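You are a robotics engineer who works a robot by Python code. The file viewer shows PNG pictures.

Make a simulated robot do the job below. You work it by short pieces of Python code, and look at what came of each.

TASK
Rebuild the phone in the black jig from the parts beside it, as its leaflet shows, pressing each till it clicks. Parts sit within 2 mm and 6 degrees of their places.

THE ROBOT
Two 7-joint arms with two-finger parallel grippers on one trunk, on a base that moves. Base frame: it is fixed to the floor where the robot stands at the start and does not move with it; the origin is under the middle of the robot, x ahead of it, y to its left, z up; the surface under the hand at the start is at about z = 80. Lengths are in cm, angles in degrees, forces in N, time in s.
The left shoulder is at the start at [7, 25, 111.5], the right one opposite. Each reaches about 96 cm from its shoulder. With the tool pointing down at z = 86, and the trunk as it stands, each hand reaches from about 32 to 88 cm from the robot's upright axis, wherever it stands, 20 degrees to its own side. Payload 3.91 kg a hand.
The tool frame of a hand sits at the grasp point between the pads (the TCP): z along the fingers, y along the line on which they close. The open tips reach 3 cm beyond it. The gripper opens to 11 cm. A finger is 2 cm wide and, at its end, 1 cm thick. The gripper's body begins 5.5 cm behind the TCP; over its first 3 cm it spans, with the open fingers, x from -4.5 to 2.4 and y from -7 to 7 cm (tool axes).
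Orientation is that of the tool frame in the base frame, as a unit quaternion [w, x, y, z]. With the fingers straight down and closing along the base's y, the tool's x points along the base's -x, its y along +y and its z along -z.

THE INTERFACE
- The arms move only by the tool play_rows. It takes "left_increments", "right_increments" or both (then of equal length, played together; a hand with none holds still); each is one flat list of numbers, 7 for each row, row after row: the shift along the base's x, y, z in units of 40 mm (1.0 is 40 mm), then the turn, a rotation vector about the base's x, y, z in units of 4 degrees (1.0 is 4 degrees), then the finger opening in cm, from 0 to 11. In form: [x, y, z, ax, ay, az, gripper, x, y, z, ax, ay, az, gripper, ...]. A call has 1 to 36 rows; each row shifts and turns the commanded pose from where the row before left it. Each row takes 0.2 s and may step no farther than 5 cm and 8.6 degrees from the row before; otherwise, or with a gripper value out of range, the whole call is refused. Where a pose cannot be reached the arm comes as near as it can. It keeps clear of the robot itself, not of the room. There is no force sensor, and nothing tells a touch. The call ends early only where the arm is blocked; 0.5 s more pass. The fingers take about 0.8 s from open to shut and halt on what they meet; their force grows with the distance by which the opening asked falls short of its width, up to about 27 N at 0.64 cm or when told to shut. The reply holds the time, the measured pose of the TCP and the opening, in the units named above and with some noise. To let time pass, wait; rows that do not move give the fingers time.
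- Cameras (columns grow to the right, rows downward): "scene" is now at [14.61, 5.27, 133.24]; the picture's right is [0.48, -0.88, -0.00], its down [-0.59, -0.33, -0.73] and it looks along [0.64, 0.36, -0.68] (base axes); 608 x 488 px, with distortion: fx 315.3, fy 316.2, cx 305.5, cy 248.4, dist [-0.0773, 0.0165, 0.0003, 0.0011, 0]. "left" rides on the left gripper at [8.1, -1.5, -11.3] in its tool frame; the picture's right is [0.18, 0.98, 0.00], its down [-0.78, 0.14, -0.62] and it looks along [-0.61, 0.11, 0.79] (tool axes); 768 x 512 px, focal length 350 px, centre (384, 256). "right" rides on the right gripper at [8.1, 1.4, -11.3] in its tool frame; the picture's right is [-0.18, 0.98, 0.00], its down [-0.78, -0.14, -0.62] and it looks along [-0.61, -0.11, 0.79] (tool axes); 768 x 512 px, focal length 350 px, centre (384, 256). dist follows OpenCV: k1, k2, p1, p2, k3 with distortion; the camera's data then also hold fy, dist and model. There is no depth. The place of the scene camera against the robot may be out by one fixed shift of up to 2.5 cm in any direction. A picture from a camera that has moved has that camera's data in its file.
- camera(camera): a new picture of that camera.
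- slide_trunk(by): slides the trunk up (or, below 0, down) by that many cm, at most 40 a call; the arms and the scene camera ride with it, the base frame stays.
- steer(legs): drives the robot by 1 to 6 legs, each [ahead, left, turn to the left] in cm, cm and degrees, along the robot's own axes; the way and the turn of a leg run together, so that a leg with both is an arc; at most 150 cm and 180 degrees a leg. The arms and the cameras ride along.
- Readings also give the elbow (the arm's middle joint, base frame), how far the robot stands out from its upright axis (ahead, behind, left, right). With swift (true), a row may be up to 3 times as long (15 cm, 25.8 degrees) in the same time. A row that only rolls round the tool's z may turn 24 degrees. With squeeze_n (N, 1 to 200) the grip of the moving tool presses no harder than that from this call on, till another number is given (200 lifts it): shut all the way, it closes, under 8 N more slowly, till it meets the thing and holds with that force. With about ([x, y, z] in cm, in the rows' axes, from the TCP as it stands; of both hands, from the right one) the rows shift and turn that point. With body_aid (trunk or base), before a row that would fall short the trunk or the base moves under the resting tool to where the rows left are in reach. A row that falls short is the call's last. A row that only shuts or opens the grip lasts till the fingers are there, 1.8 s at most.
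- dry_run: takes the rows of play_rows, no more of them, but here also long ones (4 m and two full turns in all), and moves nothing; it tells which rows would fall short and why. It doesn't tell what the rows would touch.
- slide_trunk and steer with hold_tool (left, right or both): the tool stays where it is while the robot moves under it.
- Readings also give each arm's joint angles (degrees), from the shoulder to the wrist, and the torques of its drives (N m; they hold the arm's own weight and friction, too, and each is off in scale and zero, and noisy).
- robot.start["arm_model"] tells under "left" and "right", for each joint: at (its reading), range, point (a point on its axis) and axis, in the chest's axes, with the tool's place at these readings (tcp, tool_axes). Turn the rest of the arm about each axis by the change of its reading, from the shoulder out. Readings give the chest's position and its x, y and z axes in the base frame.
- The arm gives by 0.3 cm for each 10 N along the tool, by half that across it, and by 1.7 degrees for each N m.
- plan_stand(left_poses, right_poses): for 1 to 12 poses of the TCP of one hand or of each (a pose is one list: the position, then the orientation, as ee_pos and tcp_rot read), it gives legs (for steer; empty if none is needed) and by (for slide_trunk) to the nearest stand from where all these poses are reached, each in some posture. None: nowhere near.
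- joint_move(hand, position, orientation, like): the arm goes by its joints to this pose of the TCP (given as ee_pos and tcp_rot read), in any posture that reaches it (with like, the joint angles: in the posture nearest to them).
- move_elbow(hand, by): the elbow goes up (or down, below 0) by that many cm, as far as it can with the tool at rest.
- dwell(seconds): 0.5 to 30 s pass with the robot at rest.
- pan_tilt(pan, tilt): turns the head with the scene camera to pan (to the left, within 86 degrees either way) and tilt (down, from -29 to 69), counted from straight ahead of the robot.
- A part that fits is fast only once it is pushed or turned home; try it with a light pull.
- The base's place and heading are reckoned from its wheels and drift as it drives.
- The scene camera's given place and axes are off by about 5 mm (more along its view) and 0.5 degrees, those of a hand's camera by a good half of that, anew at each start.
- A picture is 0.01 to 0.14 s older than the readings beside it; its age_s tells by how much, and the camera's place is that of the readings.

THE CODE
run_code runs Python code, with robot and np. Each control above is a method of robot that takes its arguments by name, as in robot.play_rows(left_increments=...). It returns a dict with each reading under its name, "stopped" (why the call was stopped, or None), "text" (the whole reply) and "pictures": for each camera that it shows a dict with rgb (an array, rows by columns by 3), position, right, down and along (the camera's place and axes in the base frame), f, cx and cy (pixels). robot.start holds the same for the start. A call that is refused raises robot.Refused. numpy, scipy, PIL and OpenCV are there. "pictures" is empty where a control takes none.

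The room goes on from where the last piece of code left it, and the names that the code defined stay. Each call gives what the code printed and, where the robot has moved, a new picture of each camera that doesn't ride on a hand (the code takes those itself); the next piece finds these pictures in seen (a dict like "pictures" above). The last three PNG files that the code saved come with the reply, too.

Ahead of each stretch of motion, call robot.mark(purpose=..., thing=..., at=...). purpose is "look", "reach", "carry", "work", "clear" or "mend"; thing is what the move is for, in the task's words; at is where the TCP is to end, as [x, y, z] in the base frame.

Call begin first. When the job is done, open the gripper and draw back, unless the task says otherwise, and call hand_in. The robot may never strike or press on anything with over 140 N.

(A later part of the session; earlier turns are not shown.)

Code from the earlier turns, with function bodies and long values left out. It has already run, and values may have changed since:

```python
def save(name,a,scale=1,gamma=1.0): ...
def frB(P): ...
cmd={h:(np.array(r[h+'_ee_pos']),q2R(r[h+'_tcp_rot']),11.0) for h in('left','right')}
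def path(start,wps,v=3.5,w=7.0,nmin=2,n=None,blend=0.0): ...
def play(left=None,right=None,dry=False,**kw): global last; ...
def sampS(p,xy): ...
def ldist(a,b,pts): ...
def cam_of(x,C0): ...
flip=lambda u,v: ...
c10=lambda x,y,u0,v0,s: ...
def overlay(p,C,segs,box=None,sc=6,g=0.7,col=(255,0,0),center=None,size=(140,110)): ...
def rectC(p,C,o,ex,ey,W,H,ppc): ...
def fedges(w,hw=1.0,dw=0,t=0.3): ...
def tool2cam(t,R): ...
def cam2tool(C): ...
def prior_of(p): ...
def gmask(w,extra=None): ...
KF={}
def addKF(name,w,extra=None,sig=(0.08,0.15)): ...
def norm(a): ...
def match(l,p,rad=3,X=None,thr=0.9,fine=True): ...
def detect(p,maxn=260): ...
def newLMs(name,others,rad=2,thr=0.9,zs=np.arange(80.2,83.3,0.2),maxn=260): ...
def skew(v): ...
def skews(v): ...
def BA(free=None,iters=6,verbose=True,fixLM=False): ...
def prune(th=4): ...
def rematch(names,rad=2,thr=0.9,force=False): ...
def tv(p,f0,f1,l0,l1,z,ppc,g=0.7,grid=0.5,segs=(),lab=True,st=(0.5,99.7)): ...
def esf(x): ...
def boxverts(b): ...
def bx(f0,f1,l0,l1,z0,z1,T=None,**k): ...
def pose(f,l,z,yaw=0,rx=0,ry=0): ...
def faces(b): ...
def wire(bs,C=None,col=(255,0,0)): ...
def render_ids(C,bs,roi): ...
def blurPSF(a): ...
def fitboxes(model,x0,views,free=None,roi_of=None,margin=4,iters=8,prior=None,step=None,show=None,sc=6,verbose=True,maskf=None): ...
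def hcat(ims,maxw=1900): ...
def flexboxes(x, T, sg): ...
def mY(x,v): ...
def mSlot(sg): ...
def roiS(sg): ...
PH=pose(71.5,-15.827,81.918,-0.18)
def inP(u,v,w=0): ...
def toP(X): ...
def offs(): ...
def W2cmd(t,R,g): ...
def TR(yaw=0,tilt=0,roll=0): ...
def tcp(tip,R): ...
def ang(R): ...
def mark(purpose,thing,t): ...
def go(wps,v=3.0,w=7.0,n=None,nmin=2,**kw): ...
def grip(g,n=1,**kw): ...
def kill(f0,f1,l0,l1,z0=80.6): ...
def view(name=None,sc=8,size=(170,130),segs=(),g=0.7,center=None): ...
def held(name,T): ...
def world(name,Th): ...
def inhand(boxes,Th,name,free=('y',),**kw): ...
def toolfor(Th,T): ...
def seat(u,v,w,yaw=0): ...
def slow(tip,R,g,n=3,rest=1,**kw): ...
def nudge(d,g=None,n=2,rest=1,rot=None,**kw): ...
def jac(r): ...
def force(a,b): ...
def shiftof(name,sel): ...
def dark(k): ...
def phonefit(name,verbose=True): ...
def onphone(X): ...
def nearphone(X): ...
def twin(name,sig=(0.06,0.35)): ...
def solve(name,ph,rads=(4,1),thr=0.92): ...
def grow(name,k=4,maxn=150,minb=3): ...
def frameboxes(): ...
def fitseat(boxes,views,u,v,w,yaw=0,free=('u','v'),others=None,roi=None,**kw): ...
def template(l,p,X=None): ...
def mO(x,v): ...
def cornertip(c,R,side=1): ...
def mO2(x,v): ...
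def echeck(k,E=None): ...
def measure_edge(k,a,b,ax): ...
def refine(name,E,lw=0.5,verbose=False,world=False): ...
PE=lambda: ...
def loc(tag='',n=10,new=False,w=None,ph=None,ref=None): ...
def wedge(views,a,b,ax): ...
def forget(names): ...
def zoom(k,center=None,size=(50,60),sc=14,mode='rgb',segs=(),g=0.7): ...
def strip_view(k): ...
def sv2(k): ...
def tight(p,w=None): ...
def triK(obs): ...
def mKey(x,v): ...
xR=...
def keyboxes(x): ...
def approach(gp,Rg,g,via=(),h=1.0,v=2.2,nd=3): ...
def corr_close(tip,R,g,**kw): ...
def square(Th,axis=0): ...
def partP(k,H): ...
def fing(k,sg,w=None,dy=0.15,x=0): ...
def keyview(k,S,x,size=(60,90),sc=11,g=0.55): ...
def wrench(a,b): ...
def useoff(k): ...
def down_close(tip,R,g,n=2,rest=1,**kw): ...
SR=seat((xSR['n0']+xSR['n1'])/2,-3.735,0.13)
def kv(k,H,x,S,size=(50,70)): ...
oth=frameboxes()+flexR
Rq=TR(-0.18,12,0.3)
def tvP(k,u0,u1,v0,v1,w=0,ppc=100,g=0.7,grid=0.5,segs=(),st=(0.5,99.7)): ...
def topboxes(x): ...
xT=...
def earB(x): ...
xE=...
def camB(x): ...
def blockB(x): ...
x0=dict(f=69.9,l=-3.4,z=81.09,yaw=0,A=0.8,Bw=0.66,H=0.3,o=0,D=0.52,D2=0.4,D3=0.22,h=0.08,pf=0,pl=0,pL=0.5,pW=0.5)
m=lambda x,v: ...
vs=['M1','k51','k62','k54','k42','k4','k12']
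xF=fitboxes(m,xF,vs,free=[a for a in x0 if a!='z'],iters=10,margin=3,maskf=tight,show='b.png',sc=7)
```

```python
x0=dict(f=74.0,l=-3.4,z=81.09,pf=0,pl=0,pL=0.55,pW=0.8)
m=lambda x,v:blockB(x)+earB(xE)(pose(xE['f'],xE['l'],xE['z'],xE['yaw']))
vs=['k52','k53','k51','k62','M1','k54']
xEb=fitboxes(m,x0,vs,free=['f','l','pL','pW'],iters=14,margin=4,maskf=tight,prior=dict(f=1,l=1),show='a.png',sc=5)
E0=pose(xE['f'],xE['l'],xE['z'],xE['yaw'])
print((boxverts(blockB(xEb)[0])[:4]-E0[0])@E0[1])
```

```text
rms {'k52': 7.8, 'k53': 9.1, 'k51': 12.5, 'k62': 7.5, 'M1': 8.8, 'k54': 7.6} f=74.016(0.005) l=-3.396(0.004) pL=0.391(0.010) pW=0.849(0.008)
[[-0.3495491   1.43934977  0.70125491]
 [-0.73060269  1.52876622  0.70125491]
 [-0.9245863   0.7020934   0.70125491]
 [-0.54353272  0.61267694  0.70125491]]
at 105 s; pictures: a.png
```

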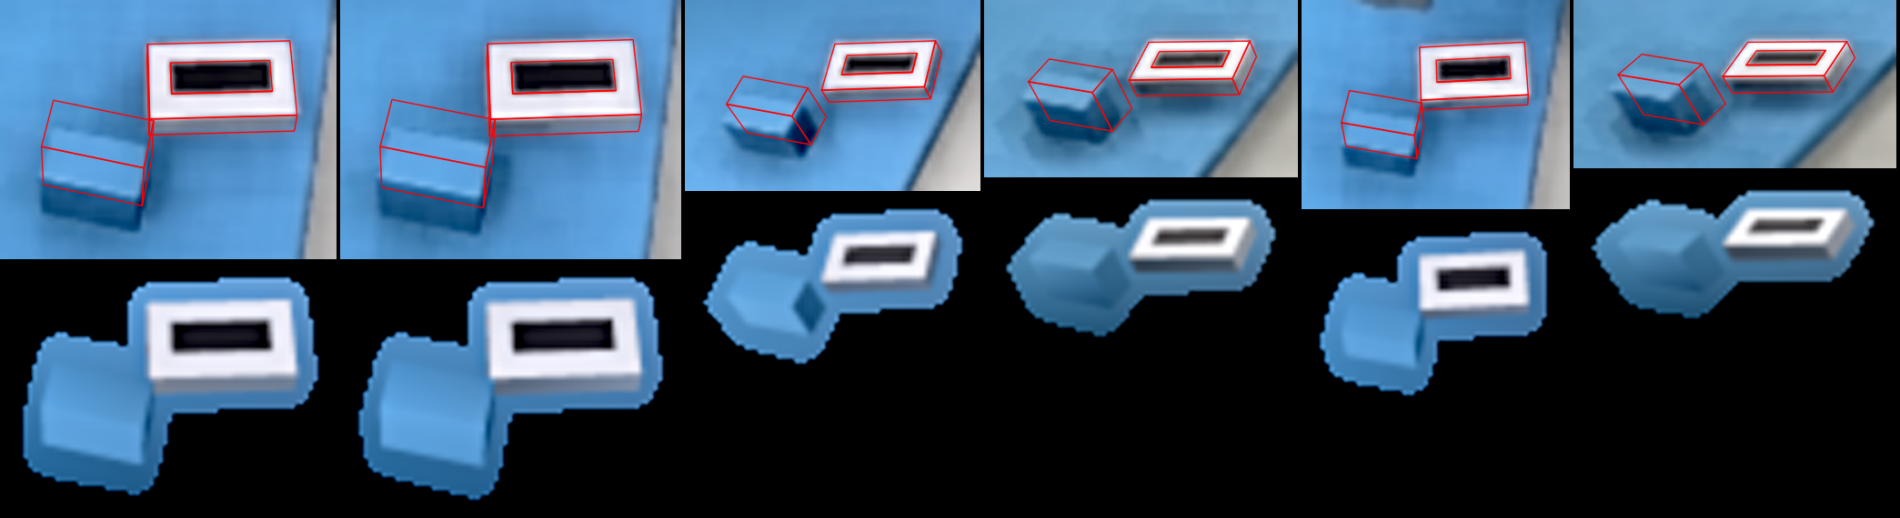

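```python
x0=dict(f=73.8,l=-3.42,z=81.09,pf=0,pl=0,pL=0.45,pW=0.8)
xEb=fitboxes(m,x0,vs,free=['f','l','pL','pW'],iters=10,margin=4,maskf=tight,prior=dict(f=1,l=1),show='a.png',sc=5)
print((boxverts(blockB(xEb)[0])[:4]-E0[0])@E0[1])
```

```text
rms {'k52': 6.4, 'k53': 7.1, 'k51': 7.3, 'k62': 5.8, 'M1': 6.7, 'k54': 6.3} f=73.785(0.002) l=-3.435(0.002) pL=0.427(0.004) pW=0.816(0.004)
[[-0.57081657  1.43367914  0.70125491]
 [-0.98607871  1.53112283  0.70125491]
 [-1.17251096  0.73663058  0.70125491]
 [-0.75724882  0.63918689  0.70125491]]
at 105 s; pictures: a.png
```

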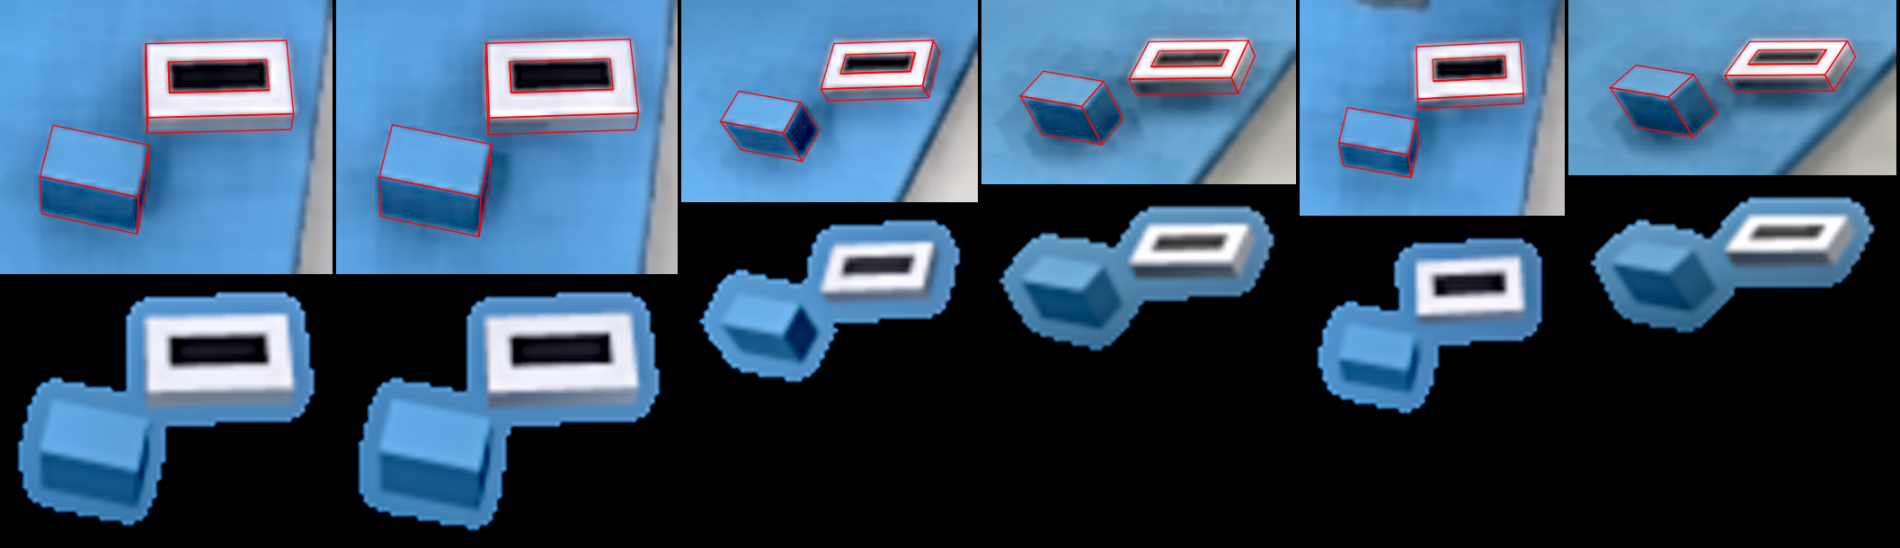

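```python
useoff('k65p')
Re=TR(xE['yaw'],0,0);gE=E0[0]+E0[1]@[0.57,0,0.125]
mark('clear','red power key',tcp(inP(2.2,1.0,2.0),TR(2,9,0)))
go([(cornertip(inP(0.55,0.03,0.95),Rq),Rq,7.1),(inP(2.2,1.0,2.0),TR(2,9,0),7.1)],v=0.8)
k=loc(new=True)
a=fitseat(keyboxes(xR),[k],0.65,-3.735,0.15,0,free=('v','yaw','w'),others=oth,show='a.png',sc=12,maskf=tight,margin=3)
save('c.png',hcat([zoom(kk,size=(40,50),sc=14,center=SR[0]+[0,0,.2],g=0.6,segs=wire(keyboxes(xR)(SR),KF[kk]['C'],(0,255,0))) for kk in('k62p',k)]))
```

```text
k67 t 106.0 n 412 chi 0.87 tip [ 73.62  -15.019  84.019] ypr [1.92 8.8  0.05] true-cmd [ 0.161 -0.538  0.203] vs prior [ 0.11  0.   -0.03] w 7.12 F 
   phone: n 150 57 chi 1.04 tip in P [2.141 0.859 2.115] ypr [2.14 8.94 0.11] | frame shift [-0.032 -0.038 -0.008] rot [-0.06  0.13 -0.22] rise at tip -0.014
   new landmarks 69 ['k64', 'k51', 'k47', 'k12'] 1539
   new landmarks 50 ['k64p', 'k51p', 'k47p', 'k12p'] 1589
rms {'k67p': 9.0} v=-3.766(0.004) yaw=0.909(0.310) w=0.148(0.012)
at 106 s; pictures: scene, a.png, c.png
```

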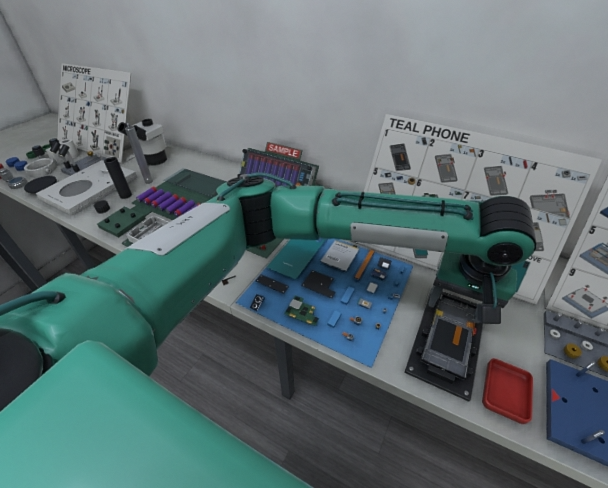

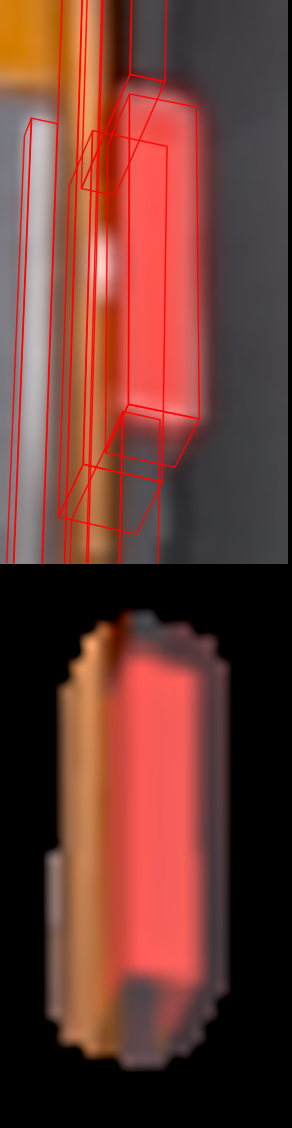

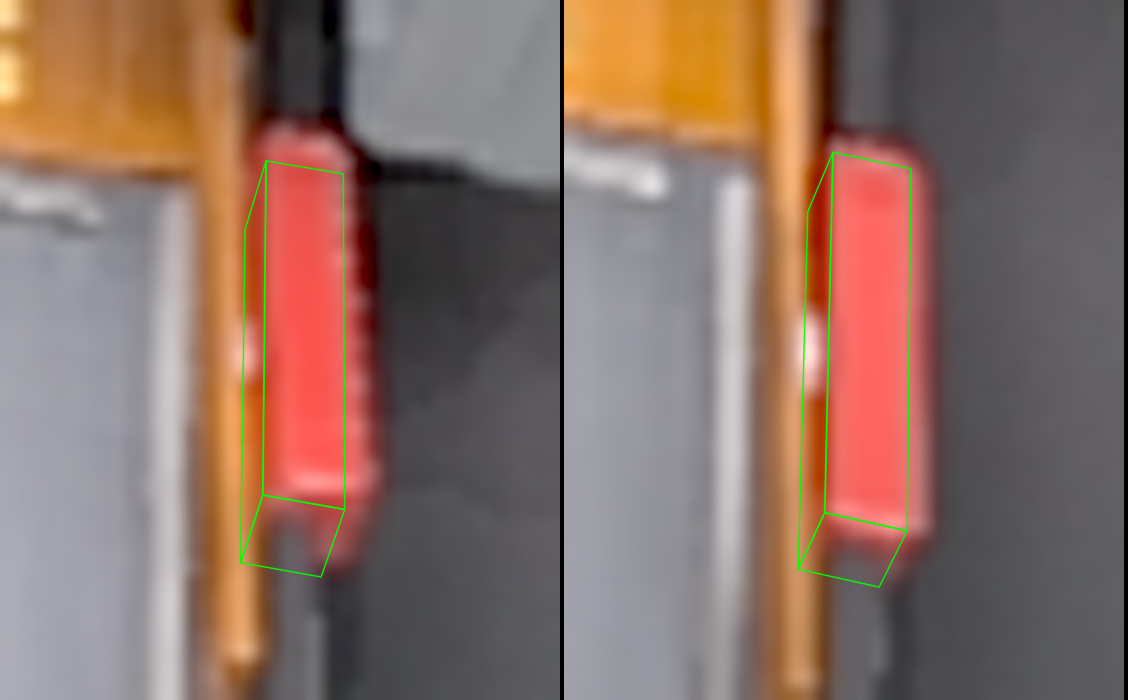

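```python
mark('reach','earpiece',tcp(gE,Re))
go([(gE+[-0.3,-2.5,3.0],TR(11,2,0),2.6),(gE+[0,0,1.7],Re,1.9),(gE+[0.05,0,0.65],Re,1.9)],v=2.2)
k=loc(new=True)
save('a.png',view(k,segs=wire(earB(xE)(E0),KF[k]['C'])+wire(blockB(xEb),KF[k]['C'],(0,255,0)),sc=7))
print((KF[k]['tip']-E0[0])@E0[1])
```

```text
k68 t 107.8 n 216 chi 1.19 tip [75.509 -4.1   81.265] ypr [13.17 -0.03  0.28] true-cmd [ 0.205 -0.45   0.316] vs prior [-0.   -0.02  0.02] w 1.92 F 
   new landmarks 64 ['k53', 'k39', 'k40', 'k51'] 1653
   new landmarks 77 ['k53p', 'k39p', 'M1p', 'k51p'] 1730
[0.65489972 0.0443505  0.87578552]
at 108 s; pictures: scene, a.png
```

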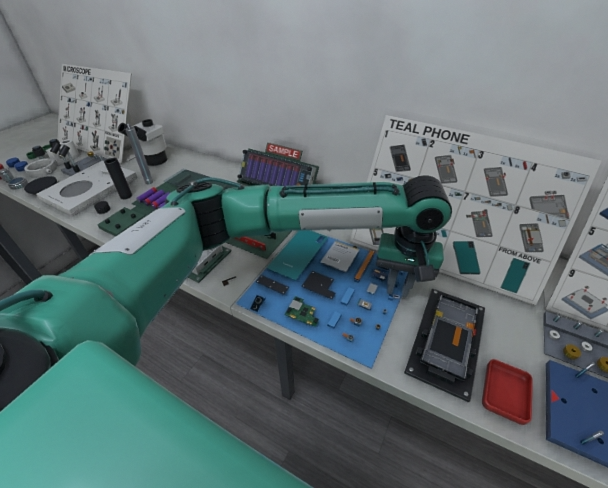

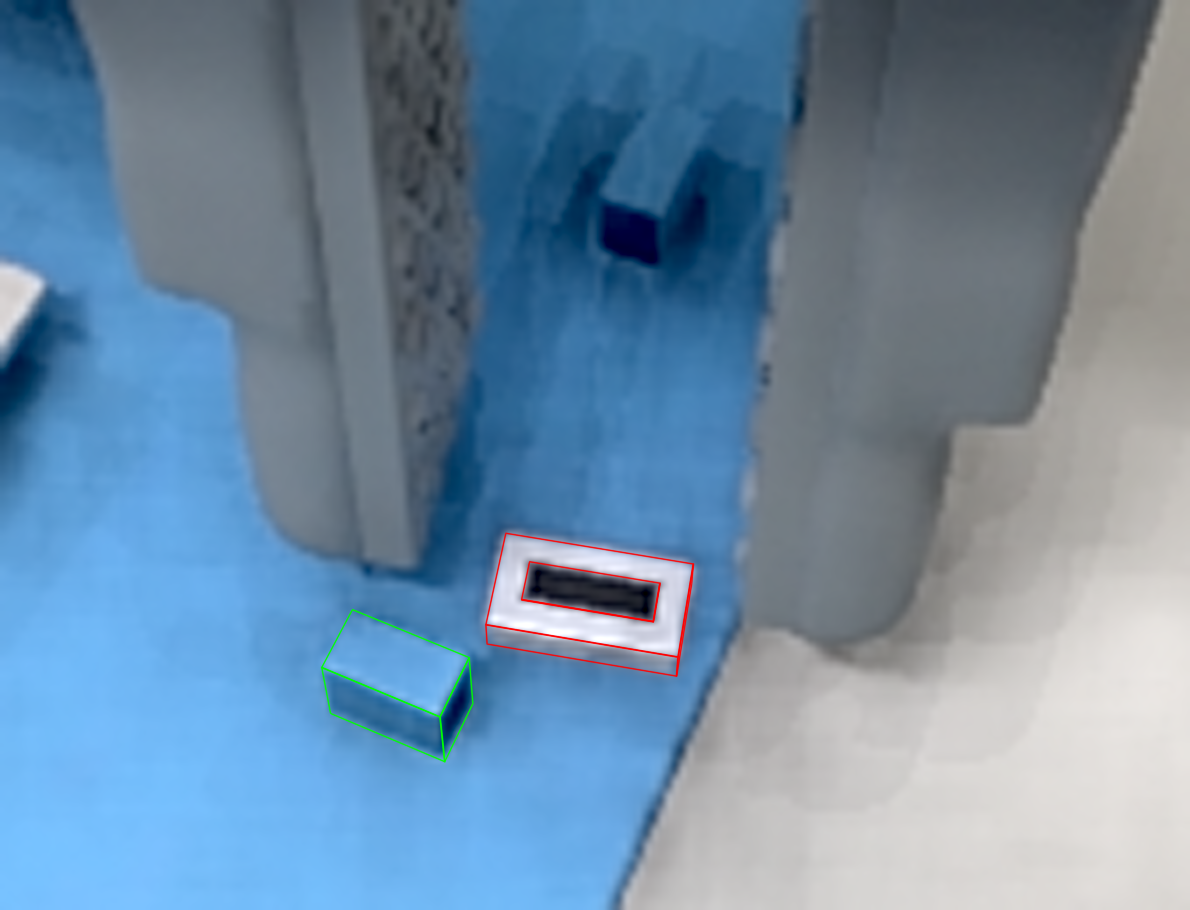

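```python
gE=E0[0]+E0[1]@[0.60,0,0.12]
down_close(gE,Re,0.95,n=2,rest=1)
kill(74.2,75.6,-5.1,-3.5,80.45)
k=loc(ref='k68')
HE=square(held(k,E0));print(HE[0],held(k,E0)[0])
HE=inhand(earB(xE),HE,k,free=('x','y','ry'),show='b.png',sc=12,maskf=tight,margin=3);print(HE[0])
save('a.png',hcat([zoom(k,size=(60,60),sc=12),zoom(k,size=(60,60),sc=12,segs=wire(earB(xE)(world(k,HE)),KF[k]['C']))]))
```

```text
k69 t 109.5 n 239 chi 1.16 tip [75.455 -4.179 80.472] ypr [13.15  0.08  0.03] true-cmd [ 0.191 -0.476  0.28 ] vs prior [ 0.08 -0.08  0.06] w 1.25 F [ 0.5 -0.2 -0.4]
[0.58469192 0.         3.08290507] [0.58469192 0.01980163 3.08290507]
rms {'k69': 9.4} x=-0.139(0.004) y=-0.018(0.004) ry=-3.947(0.744)
[ 0.44595031 -0.01839558  3.08290507]
at 110 s; pictures: scene, b.png, a.png
```

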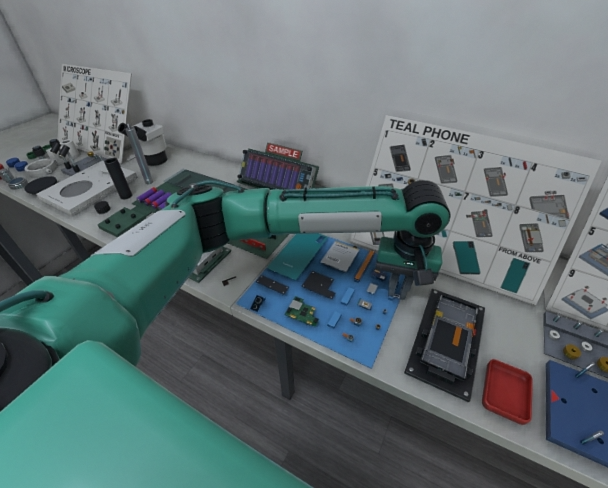

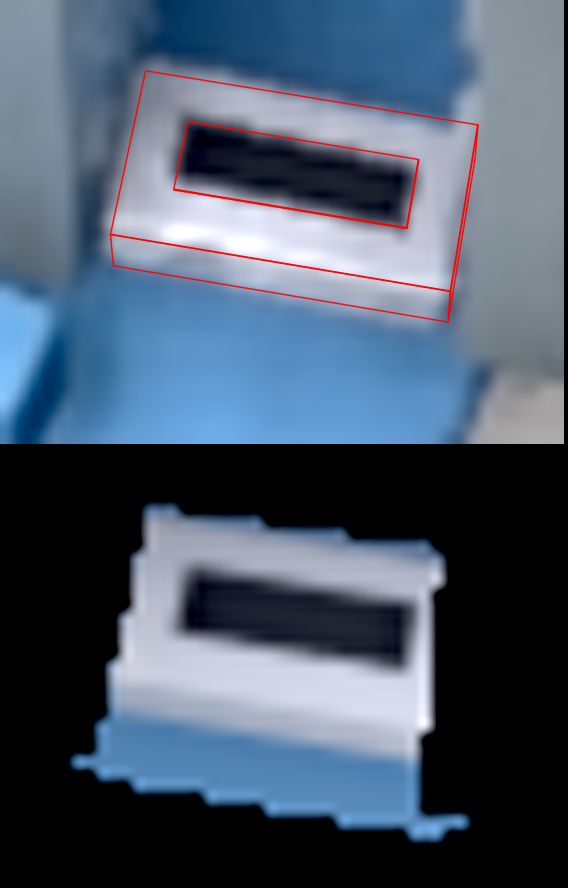

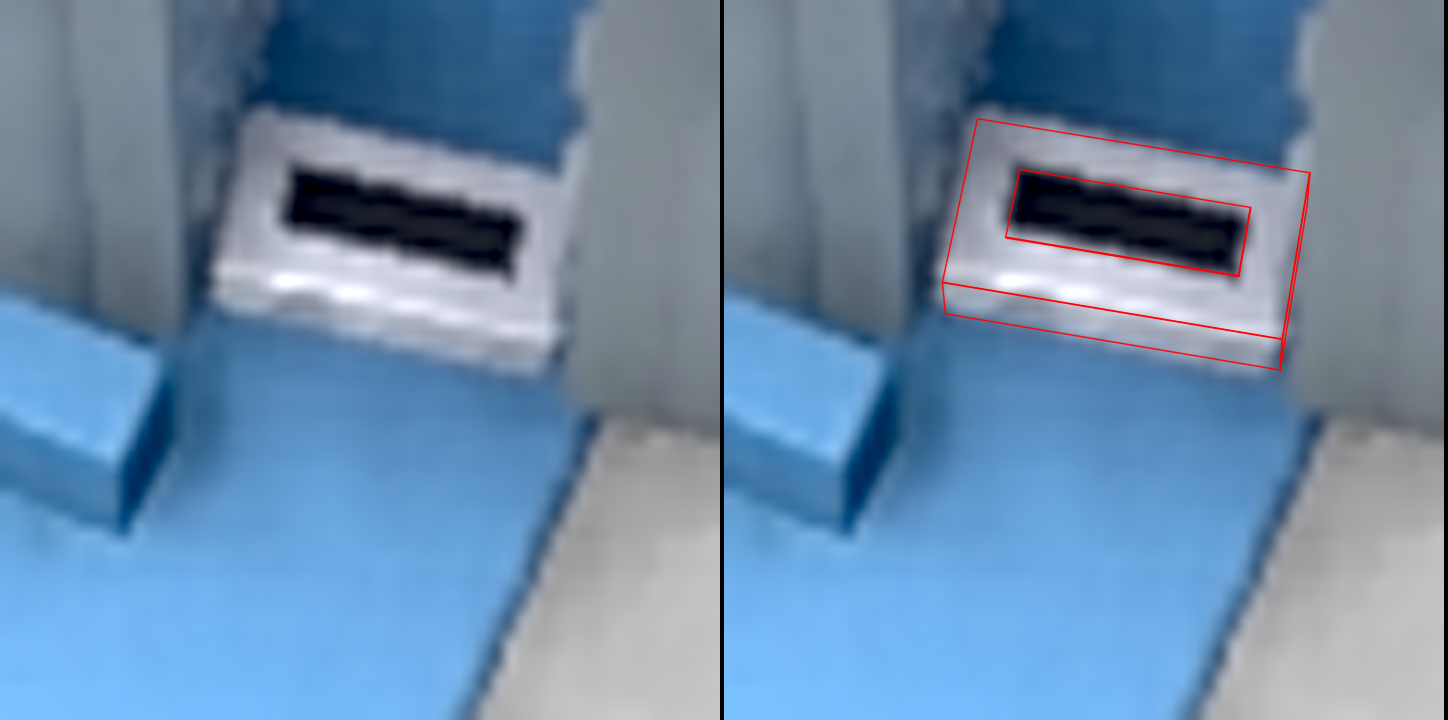

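```python
HE=square(held(k,E0));HE=inhand(earB(xE),HE,k,free=('x',),maskf=tight,margin=3)
SE1=seat(3.2,0.31,0.0);tp,Rp=toolfor(HE,SE1)
mark('carry','earpiece',tcp(tp,Rp))
t0=KF[k]['tip']
go([(t0+[0.05,-0.05,1.3],Re,0.95),(np.array([75.5,-7.5,83.9]),TR(8),0.95),(tp+[0,1.8,1.9],Rp,0.95),(tp+[0,0,1.0],Rp,0.95),(tp+[0,0,0.3],Rp,0.95)],v=2.2)
k=loc(new=True);print(partP(k,HE))
HE2=inhand(earB(xE),HE,k,free=('x','y','ry'),show='b.png',sc=12,maskf=tight,margin=3);print(HE2[0])
save('a.png',KF[k]['rgb'][::-1,::-1],2,0.8)
```

```text
rms {'k69': 9.6} x=-0.125(0.002)
k70 t 111.5 n 267 chi 1.24 tip [ 74.938 -15.516  82.245] ypr [-0.33  0.03 -0.42] true-cmd [-0.029 -0.442  0.223] vs prior [0.01 0.   0.02] w 1.25 F 
   phone: n 129 60 chi 1.00 tip in P [3.473 0.372 0.334] ypr [-0.1   0.11 -0.37] | frame shift [-0.037 -0.037 -0.002] rot [-0.05  0.08 -0.23] rise at tip -0.007
   new landmarks 104 ['k67', 'k51', 'k66', 'k47'] 1834
   new landmarks 55 ['k67p', 'k51p', 'k66p', 'k47p'] 1889
(array([3.013, 0.371, 0.25 ]), array([ 0.08, -0.03, -0.37]))
rms {'k70p': 9.7} x=-0.009(0.003) y=-0.017(0.004) ry=-1.992(0.724)
[ 0.45122627 -0.01679346  3.08290507]
at 112 s; pictures: scene, b.png, a.png
```

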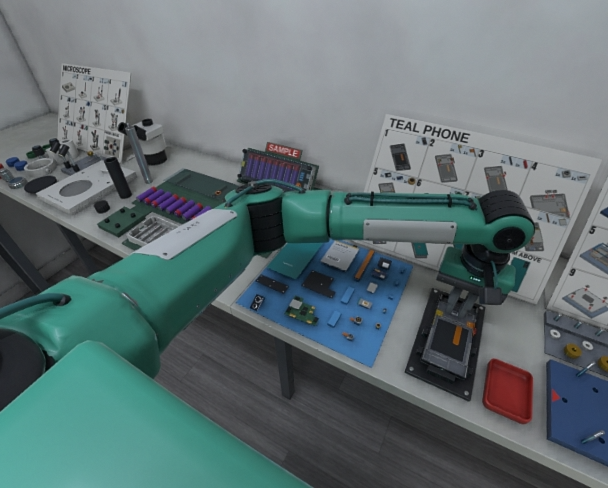

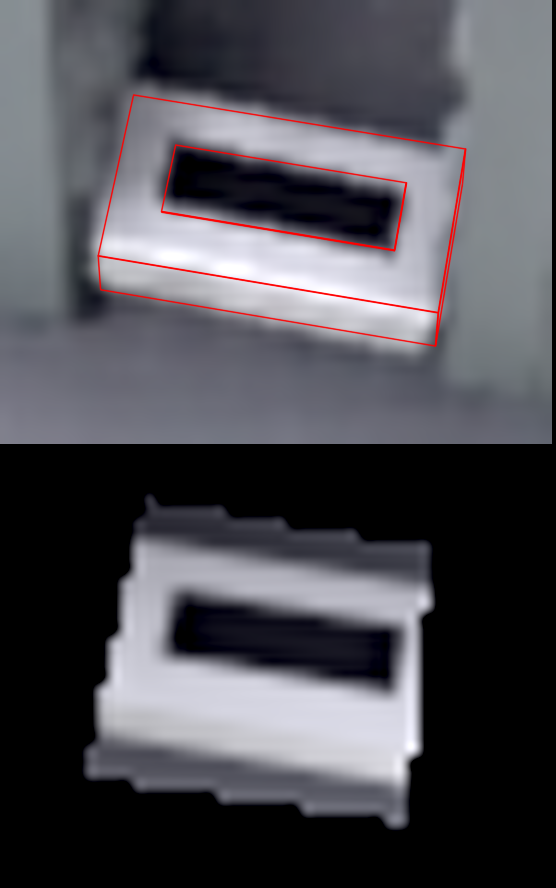

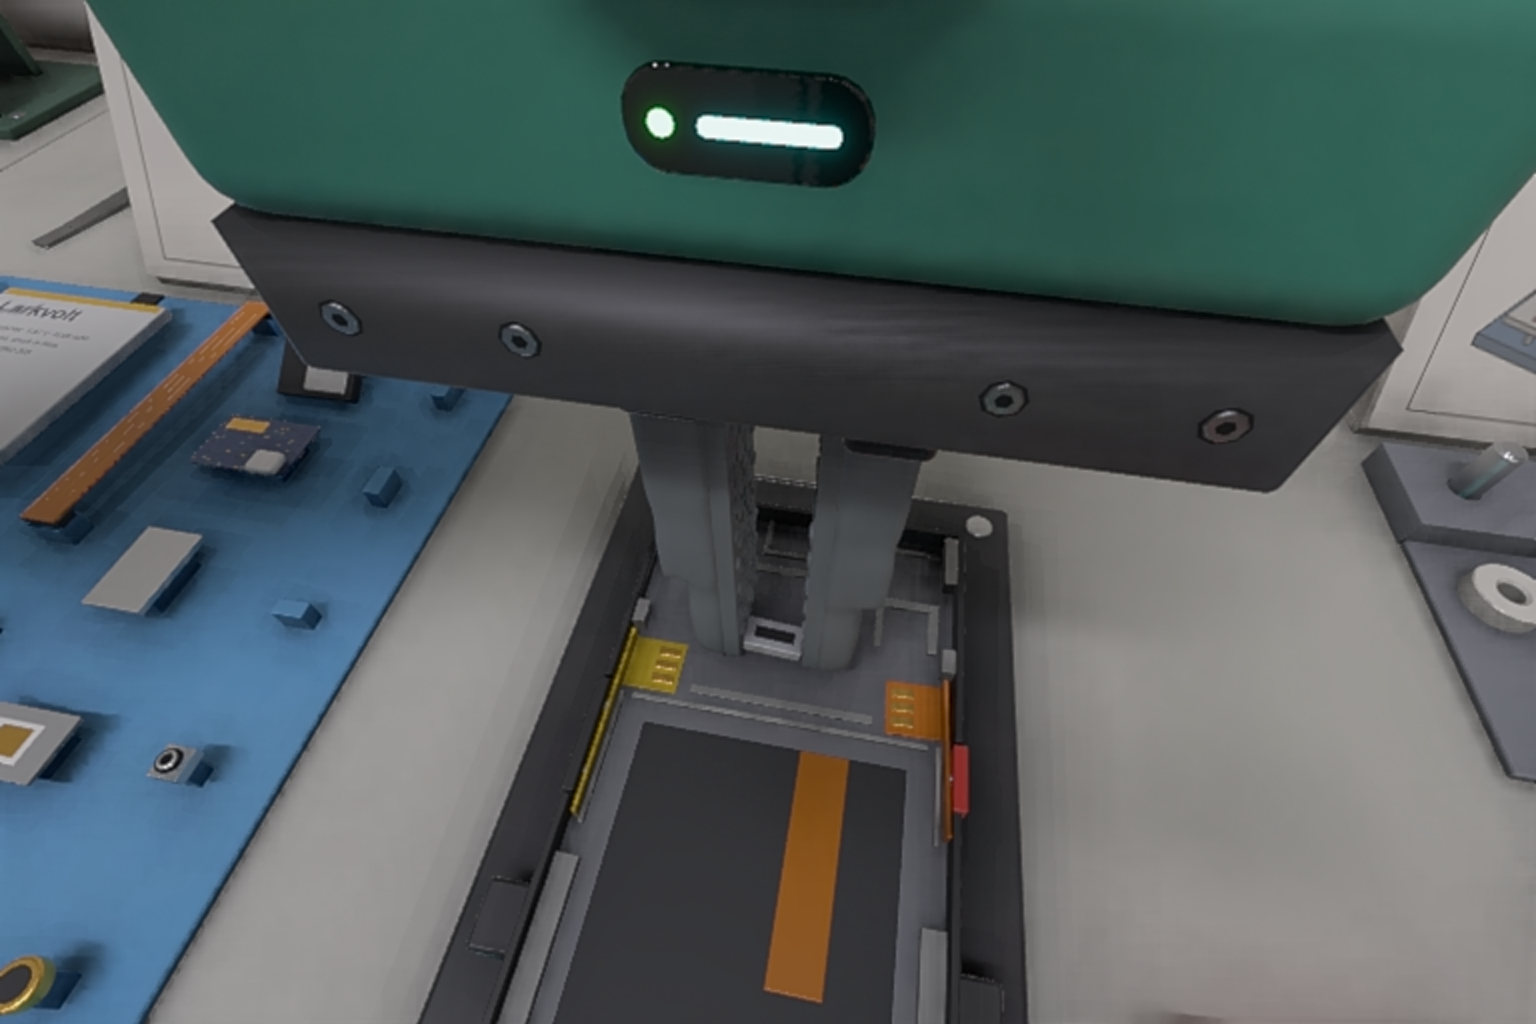

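```python
SE1=seat(3.3,0.31,0.0);tp,Rp=toolfor(HE,SE1)
P1=W2cmd(tcp(tp,Rp),Rp,0.95);g2=inP(3.3-0.66,0.31,0.17);P2=W2cmd(tcp(g2,Rp),Rp,1.85)
play(path(cmd['left'],[P1],n=2)+[P1,(P1[0],P1[1],1.85)]+path((P1[0],P1[1],1.85),[P2],n=2))
k=loc(ref='k70')
e=fitseat(earB(xE),[k],3.3,0.31,0,0,free=('u','v','yaw'),others=[bx(1.8,4.8,-1.8,2.2,-.1,0,PH)],show='a.png',sc=12,maskf=tight,margin=3)
```

```text
k71 t 113.2 n 363 chi 1.12 tip [ 74.354 -15.666  82.099] ypr [-0.26  0.16  0.42] true-cmd [ 0.212 -0.557  0.241] vs prior [0.05 0.06 0.05] w 1.84 F [-0.1 -0.3 -0. ]
   phone: n 164 62 chi 0.94 tip in P [2.856 0.279 0.186] ypr [0.6  0.24 0.46] | frame shift [-0.007 -0.066 -0.   ] rot [-0.04  0.09 -0.86] rise at tip -0.005
rms {'k71p': 5.9} u=3.380(0.002) v=0.315(0.003) yaw=-0.644(0.267)
at 113 s; pictures: scene, a.png
```

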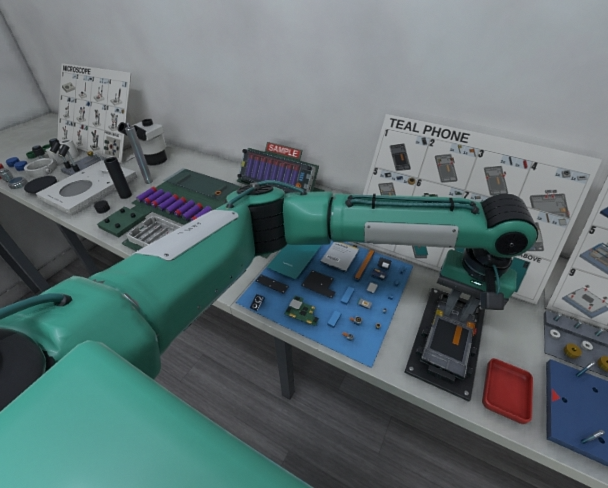

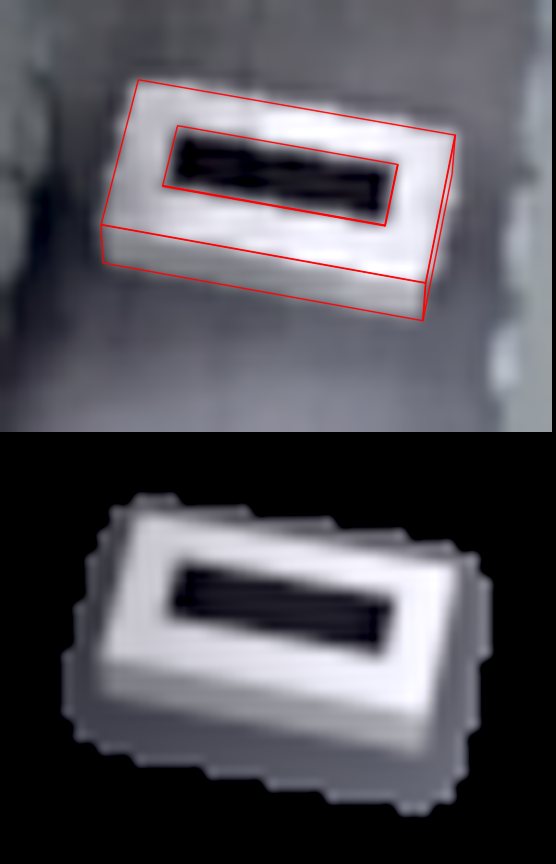

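```python
E1=seat(e['u'],e['v'],0,e['yaw']);Rp=TR(-0.18,0,0)
down_close(inP(e['u']-0.66,e['v'],0.135),Rp,0.5,n=1,rest=2)
k=loc(ref='k71')
HE=square(held(k,E1));print(HE[0])
HE2=inhand(earB(xE),HE,k,free=('x','y','ry'),show='b.png',sc=12,maskf=tight,margin=3);print(HE2[0])
```

```text
k72 t 114.5 n 361 chi 1.20 tip [ 74.165 -15.541  81.981] ypr [-1.28 -0.24 -0.07] true-cmd [ 0.168 -0.466  0.174] vs prior [0.04 0.01 0.01] w 1.21 F [-0.1  0.2  0.6]
   phone: n 172 64 chi 1.04 tip in P [2.665 0.402 0.067] ypr [-0.4  -0.18 -0.05] | frame shift [-0.007 -0.066 -0.001] rot [-0.01  0.07 -0.88] rise at tip -0.004
[-0.71543933 -0.          3.06518117]
rms {'k72p': 3.9} x=-0.022(0.003) y=-0.000(0.003) ry=-3.106(0.507)
[-7.37080799e-01 -3.01279371e-04  3.06518117e+00]
at 115 s; pictures: scene, b.png
```

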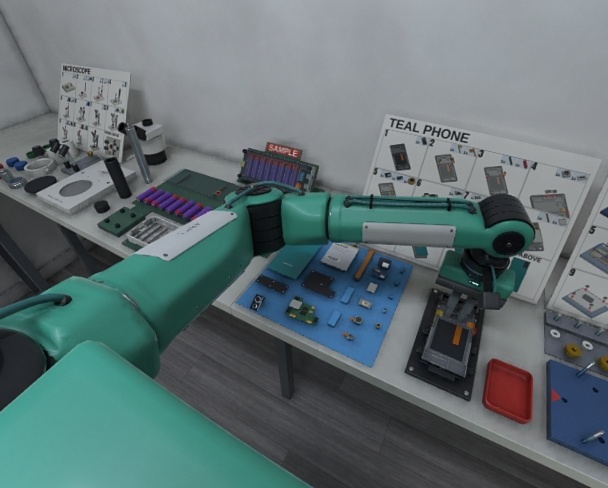

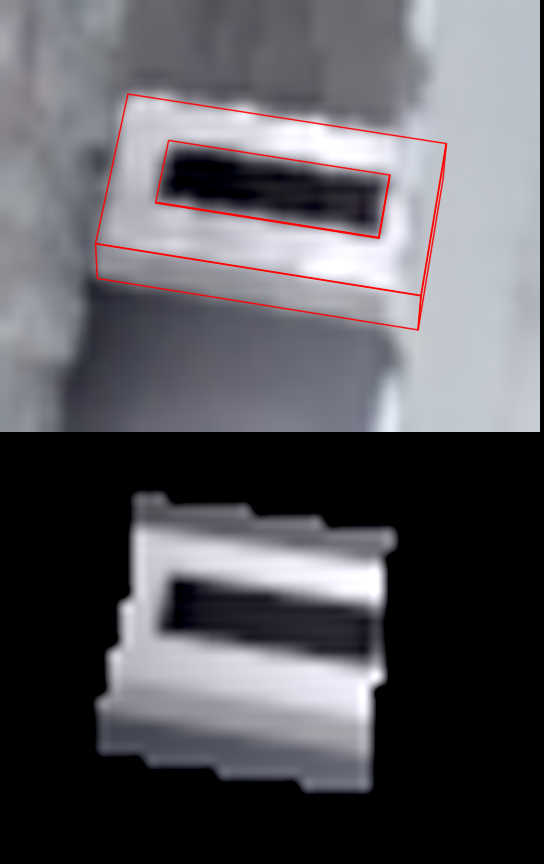

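```python
HE=(HE[0]+[-0.01,0,0],HE[1])
SE=seat(5.96,0.309,0.0);tp,Rp=toolfor(HE,SE)
mark('carry','earpiece',tcp(tp+[0,0,0.1],Rp))
t0=KF[k]['tip']
go([(t0+[0.1,0,0.55],Rp,0.5),(tp+[-0.25,0,0.6],Rp,0.5),(tp+[-0.03,0,0.32],Rp,0.5)],v=1.0)
k=loc(new=True);print(partP(k,HE));kref=k
def pv(k,B_,H,S,size=(70,70),sc=10,ex=()): 
    T=world(k,H);return hcat([zoom(k,center=T[0],size=size,sc=sc),zoom(k,center=T[0],size=size,sc=sc,segs=wire(B_(T),KF[k]['C'])+wire(B_(S)[:1],KF[k]['C'],(0,255,0))+wire(list(ex),KF[k]['C'],(255,255,0)))])
save('a.png',pv(k,earB(xE),HE,SE,ex=topboxes(xT)[2:6]))
```

```text
k73 t 115.9 n 228 chi 1.41 tip [ 76.681 -15.628  82.314] ypr [-0.75 -0.38 -0.01] true-cmd [ 0.152 -0.452  0.187] vs prior [0.03 0.01 0.01] w 1.21 F 
   phone: n 151 45 chi 0.96 tip in P [5.174 0.366 0.408] ypr [ 0.13 -0.25  0.02] | frame shift [ 0.001 -0.071  0.   ] rot [-0.03  0.13 -0.88] rise at tip -0.012
   new landmarks 84 ['k67', 'k51', 'k66', 'k42'] 1973
   new landmarks 59 ['k67p', 'k51p', 'k66p', 'k47p'] 2032
(array([5.899, 0.37 , 0.34 ]), array([0.31, 0.08, 0.02]))
at 116 s; pictures: scene, a.png
```

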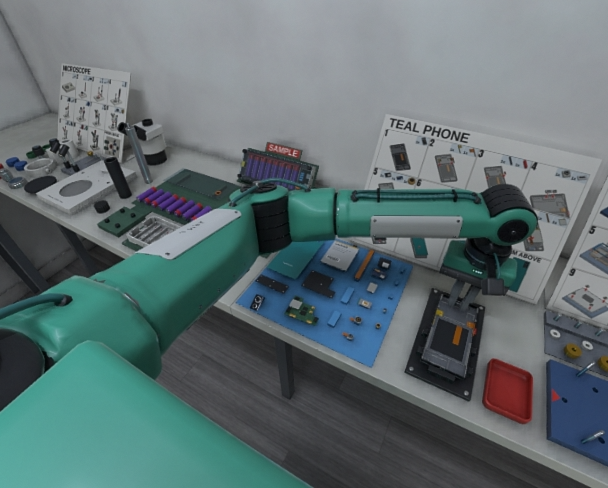

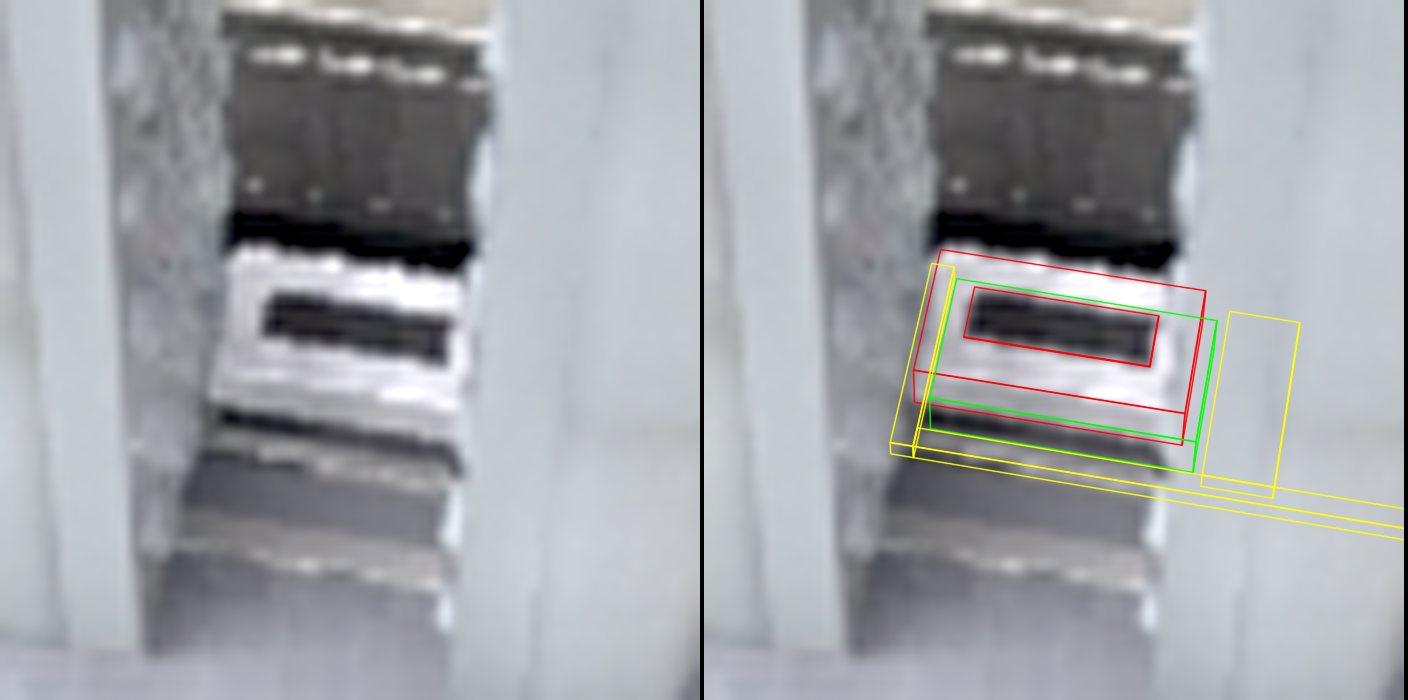

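```python
tp,Rp=toolfor(HE,seat(5.965,0.309,0.07))
slow(tp,Rp,0.5,n=2,rest=0)
k=loc(ref=kref);print(partP(k,HE))
save('a.png',pv(k,earB(xE),HE,SE,ex=topboxes(xT)[2:6]))
```

```text
k74 t 116.7 n 260 chi 1.11 tip [ 76.731 -15.735  82.002] ypr [-1.23 -0.16 -0.35] true-cmd [ 0.129 -0.485  0.146] vs prior [0.06 0.05 0.03] w 1.21 F [-0.5  0.2  2.1]
   phone: n 185 46 chi 0.92 tip in P [5.234 0.262 0.097] ypr [-0.37 -0.   -0.44] | frame shift [-0.006 -0.074  0.001] rot [ 0.09  0.15 -0.87] rise at tip -0.012
(array([5.959, 0.259, 0.031]), array([-0.19, -0.17, -0.44]))
at 117 s; pictures: scene, a.png
```

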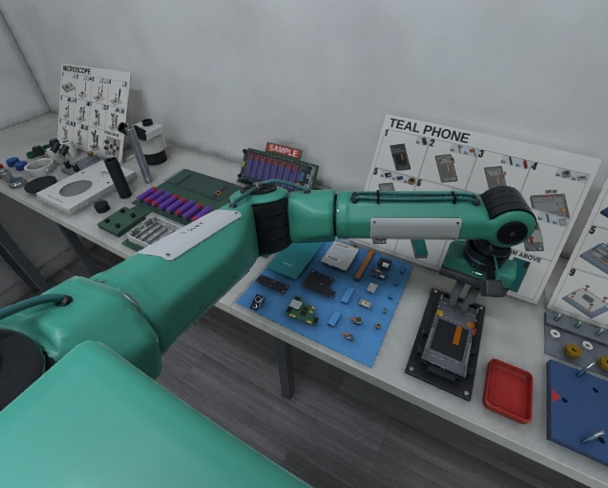

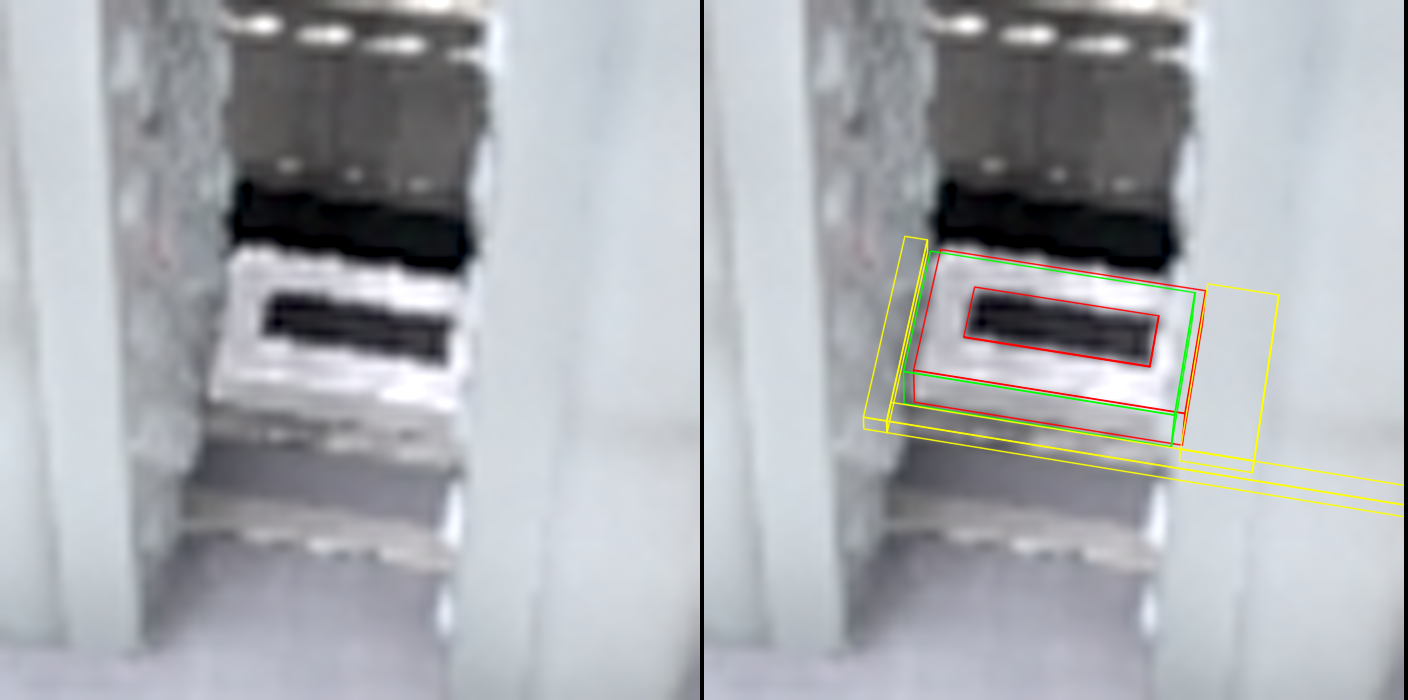

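```python
c=cmd['left'];P1=(c[0]+frB(np.array([0,0.055,0.03])),c[1],0.5);P2=(P1[0],c[1],1.7)
pe=inP(5.27,0.31,0.62);P3=W2cmd(tcp(pe,Rp),Rp,1.7);P4=(P3[0],P3[1],0.45)
mark('work','earpiece',tcp(inP(5.27,0.31,0.29),Rp))
play([P1,P1,P2]+path(P2,[P3],n=2))
k=loc(ref=kref)
oT=topboxes(xT)
e=fitseat(earB(xE),[k],5.96,0.31,0.1,0,free=('u','v','yaw'),others=oT,show='a.png',sc=12,maskf=tight,margin=3)
e=fitseat(earB(xE),[k],5.96,0.31,0.1,0,free=('u','v','w','yaw','ry'),others=oT,maskf=tight,margin=3)
save('b.png',hcat([zoom(k,center=SE[0],size=(70,70),sc=10),zoom(k,center=SE[0],size=(70,70),sc=10,segs=wire(earB(xE)(SE),KF[k]['C'],(0,255,0))+wire(oT[2:6],KF[k]['C'],(255,255,0)))]))
```

```text
k75 t 118.3 n 280 chi 1.19 tip [ 76.885 -15.724  82.495] ypr [-1.21 -0.53  0.18] true-cmd [ 0.256 -0.527  0.114] vs prior [-0.02 -0.03  0.01] w 1.68 F [ 0.6 -0.3 -0.5]
   phone: n 177 42 chi 0.88 tip in P [5.381 0.276 0.588] ypr [-0.34 -0.37  0.12] | frame shift [-0.002 -0.073  0.003] rot [ 0.07  0.16 -0.87] rise at tip -0.011
rms {'k75p': 5.0} u=5.929(0.001) v=0.327(0.002) yaw=-0.150(0.198)
rms {'k75p': 4.7} u=5.941(0.008) v=0.327(0.003) w=0.096(0.014) yaw=-0.213(0.180) ry=-3.119(0.498)
at 118 s; pictures: scene, a.png, b.png
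```

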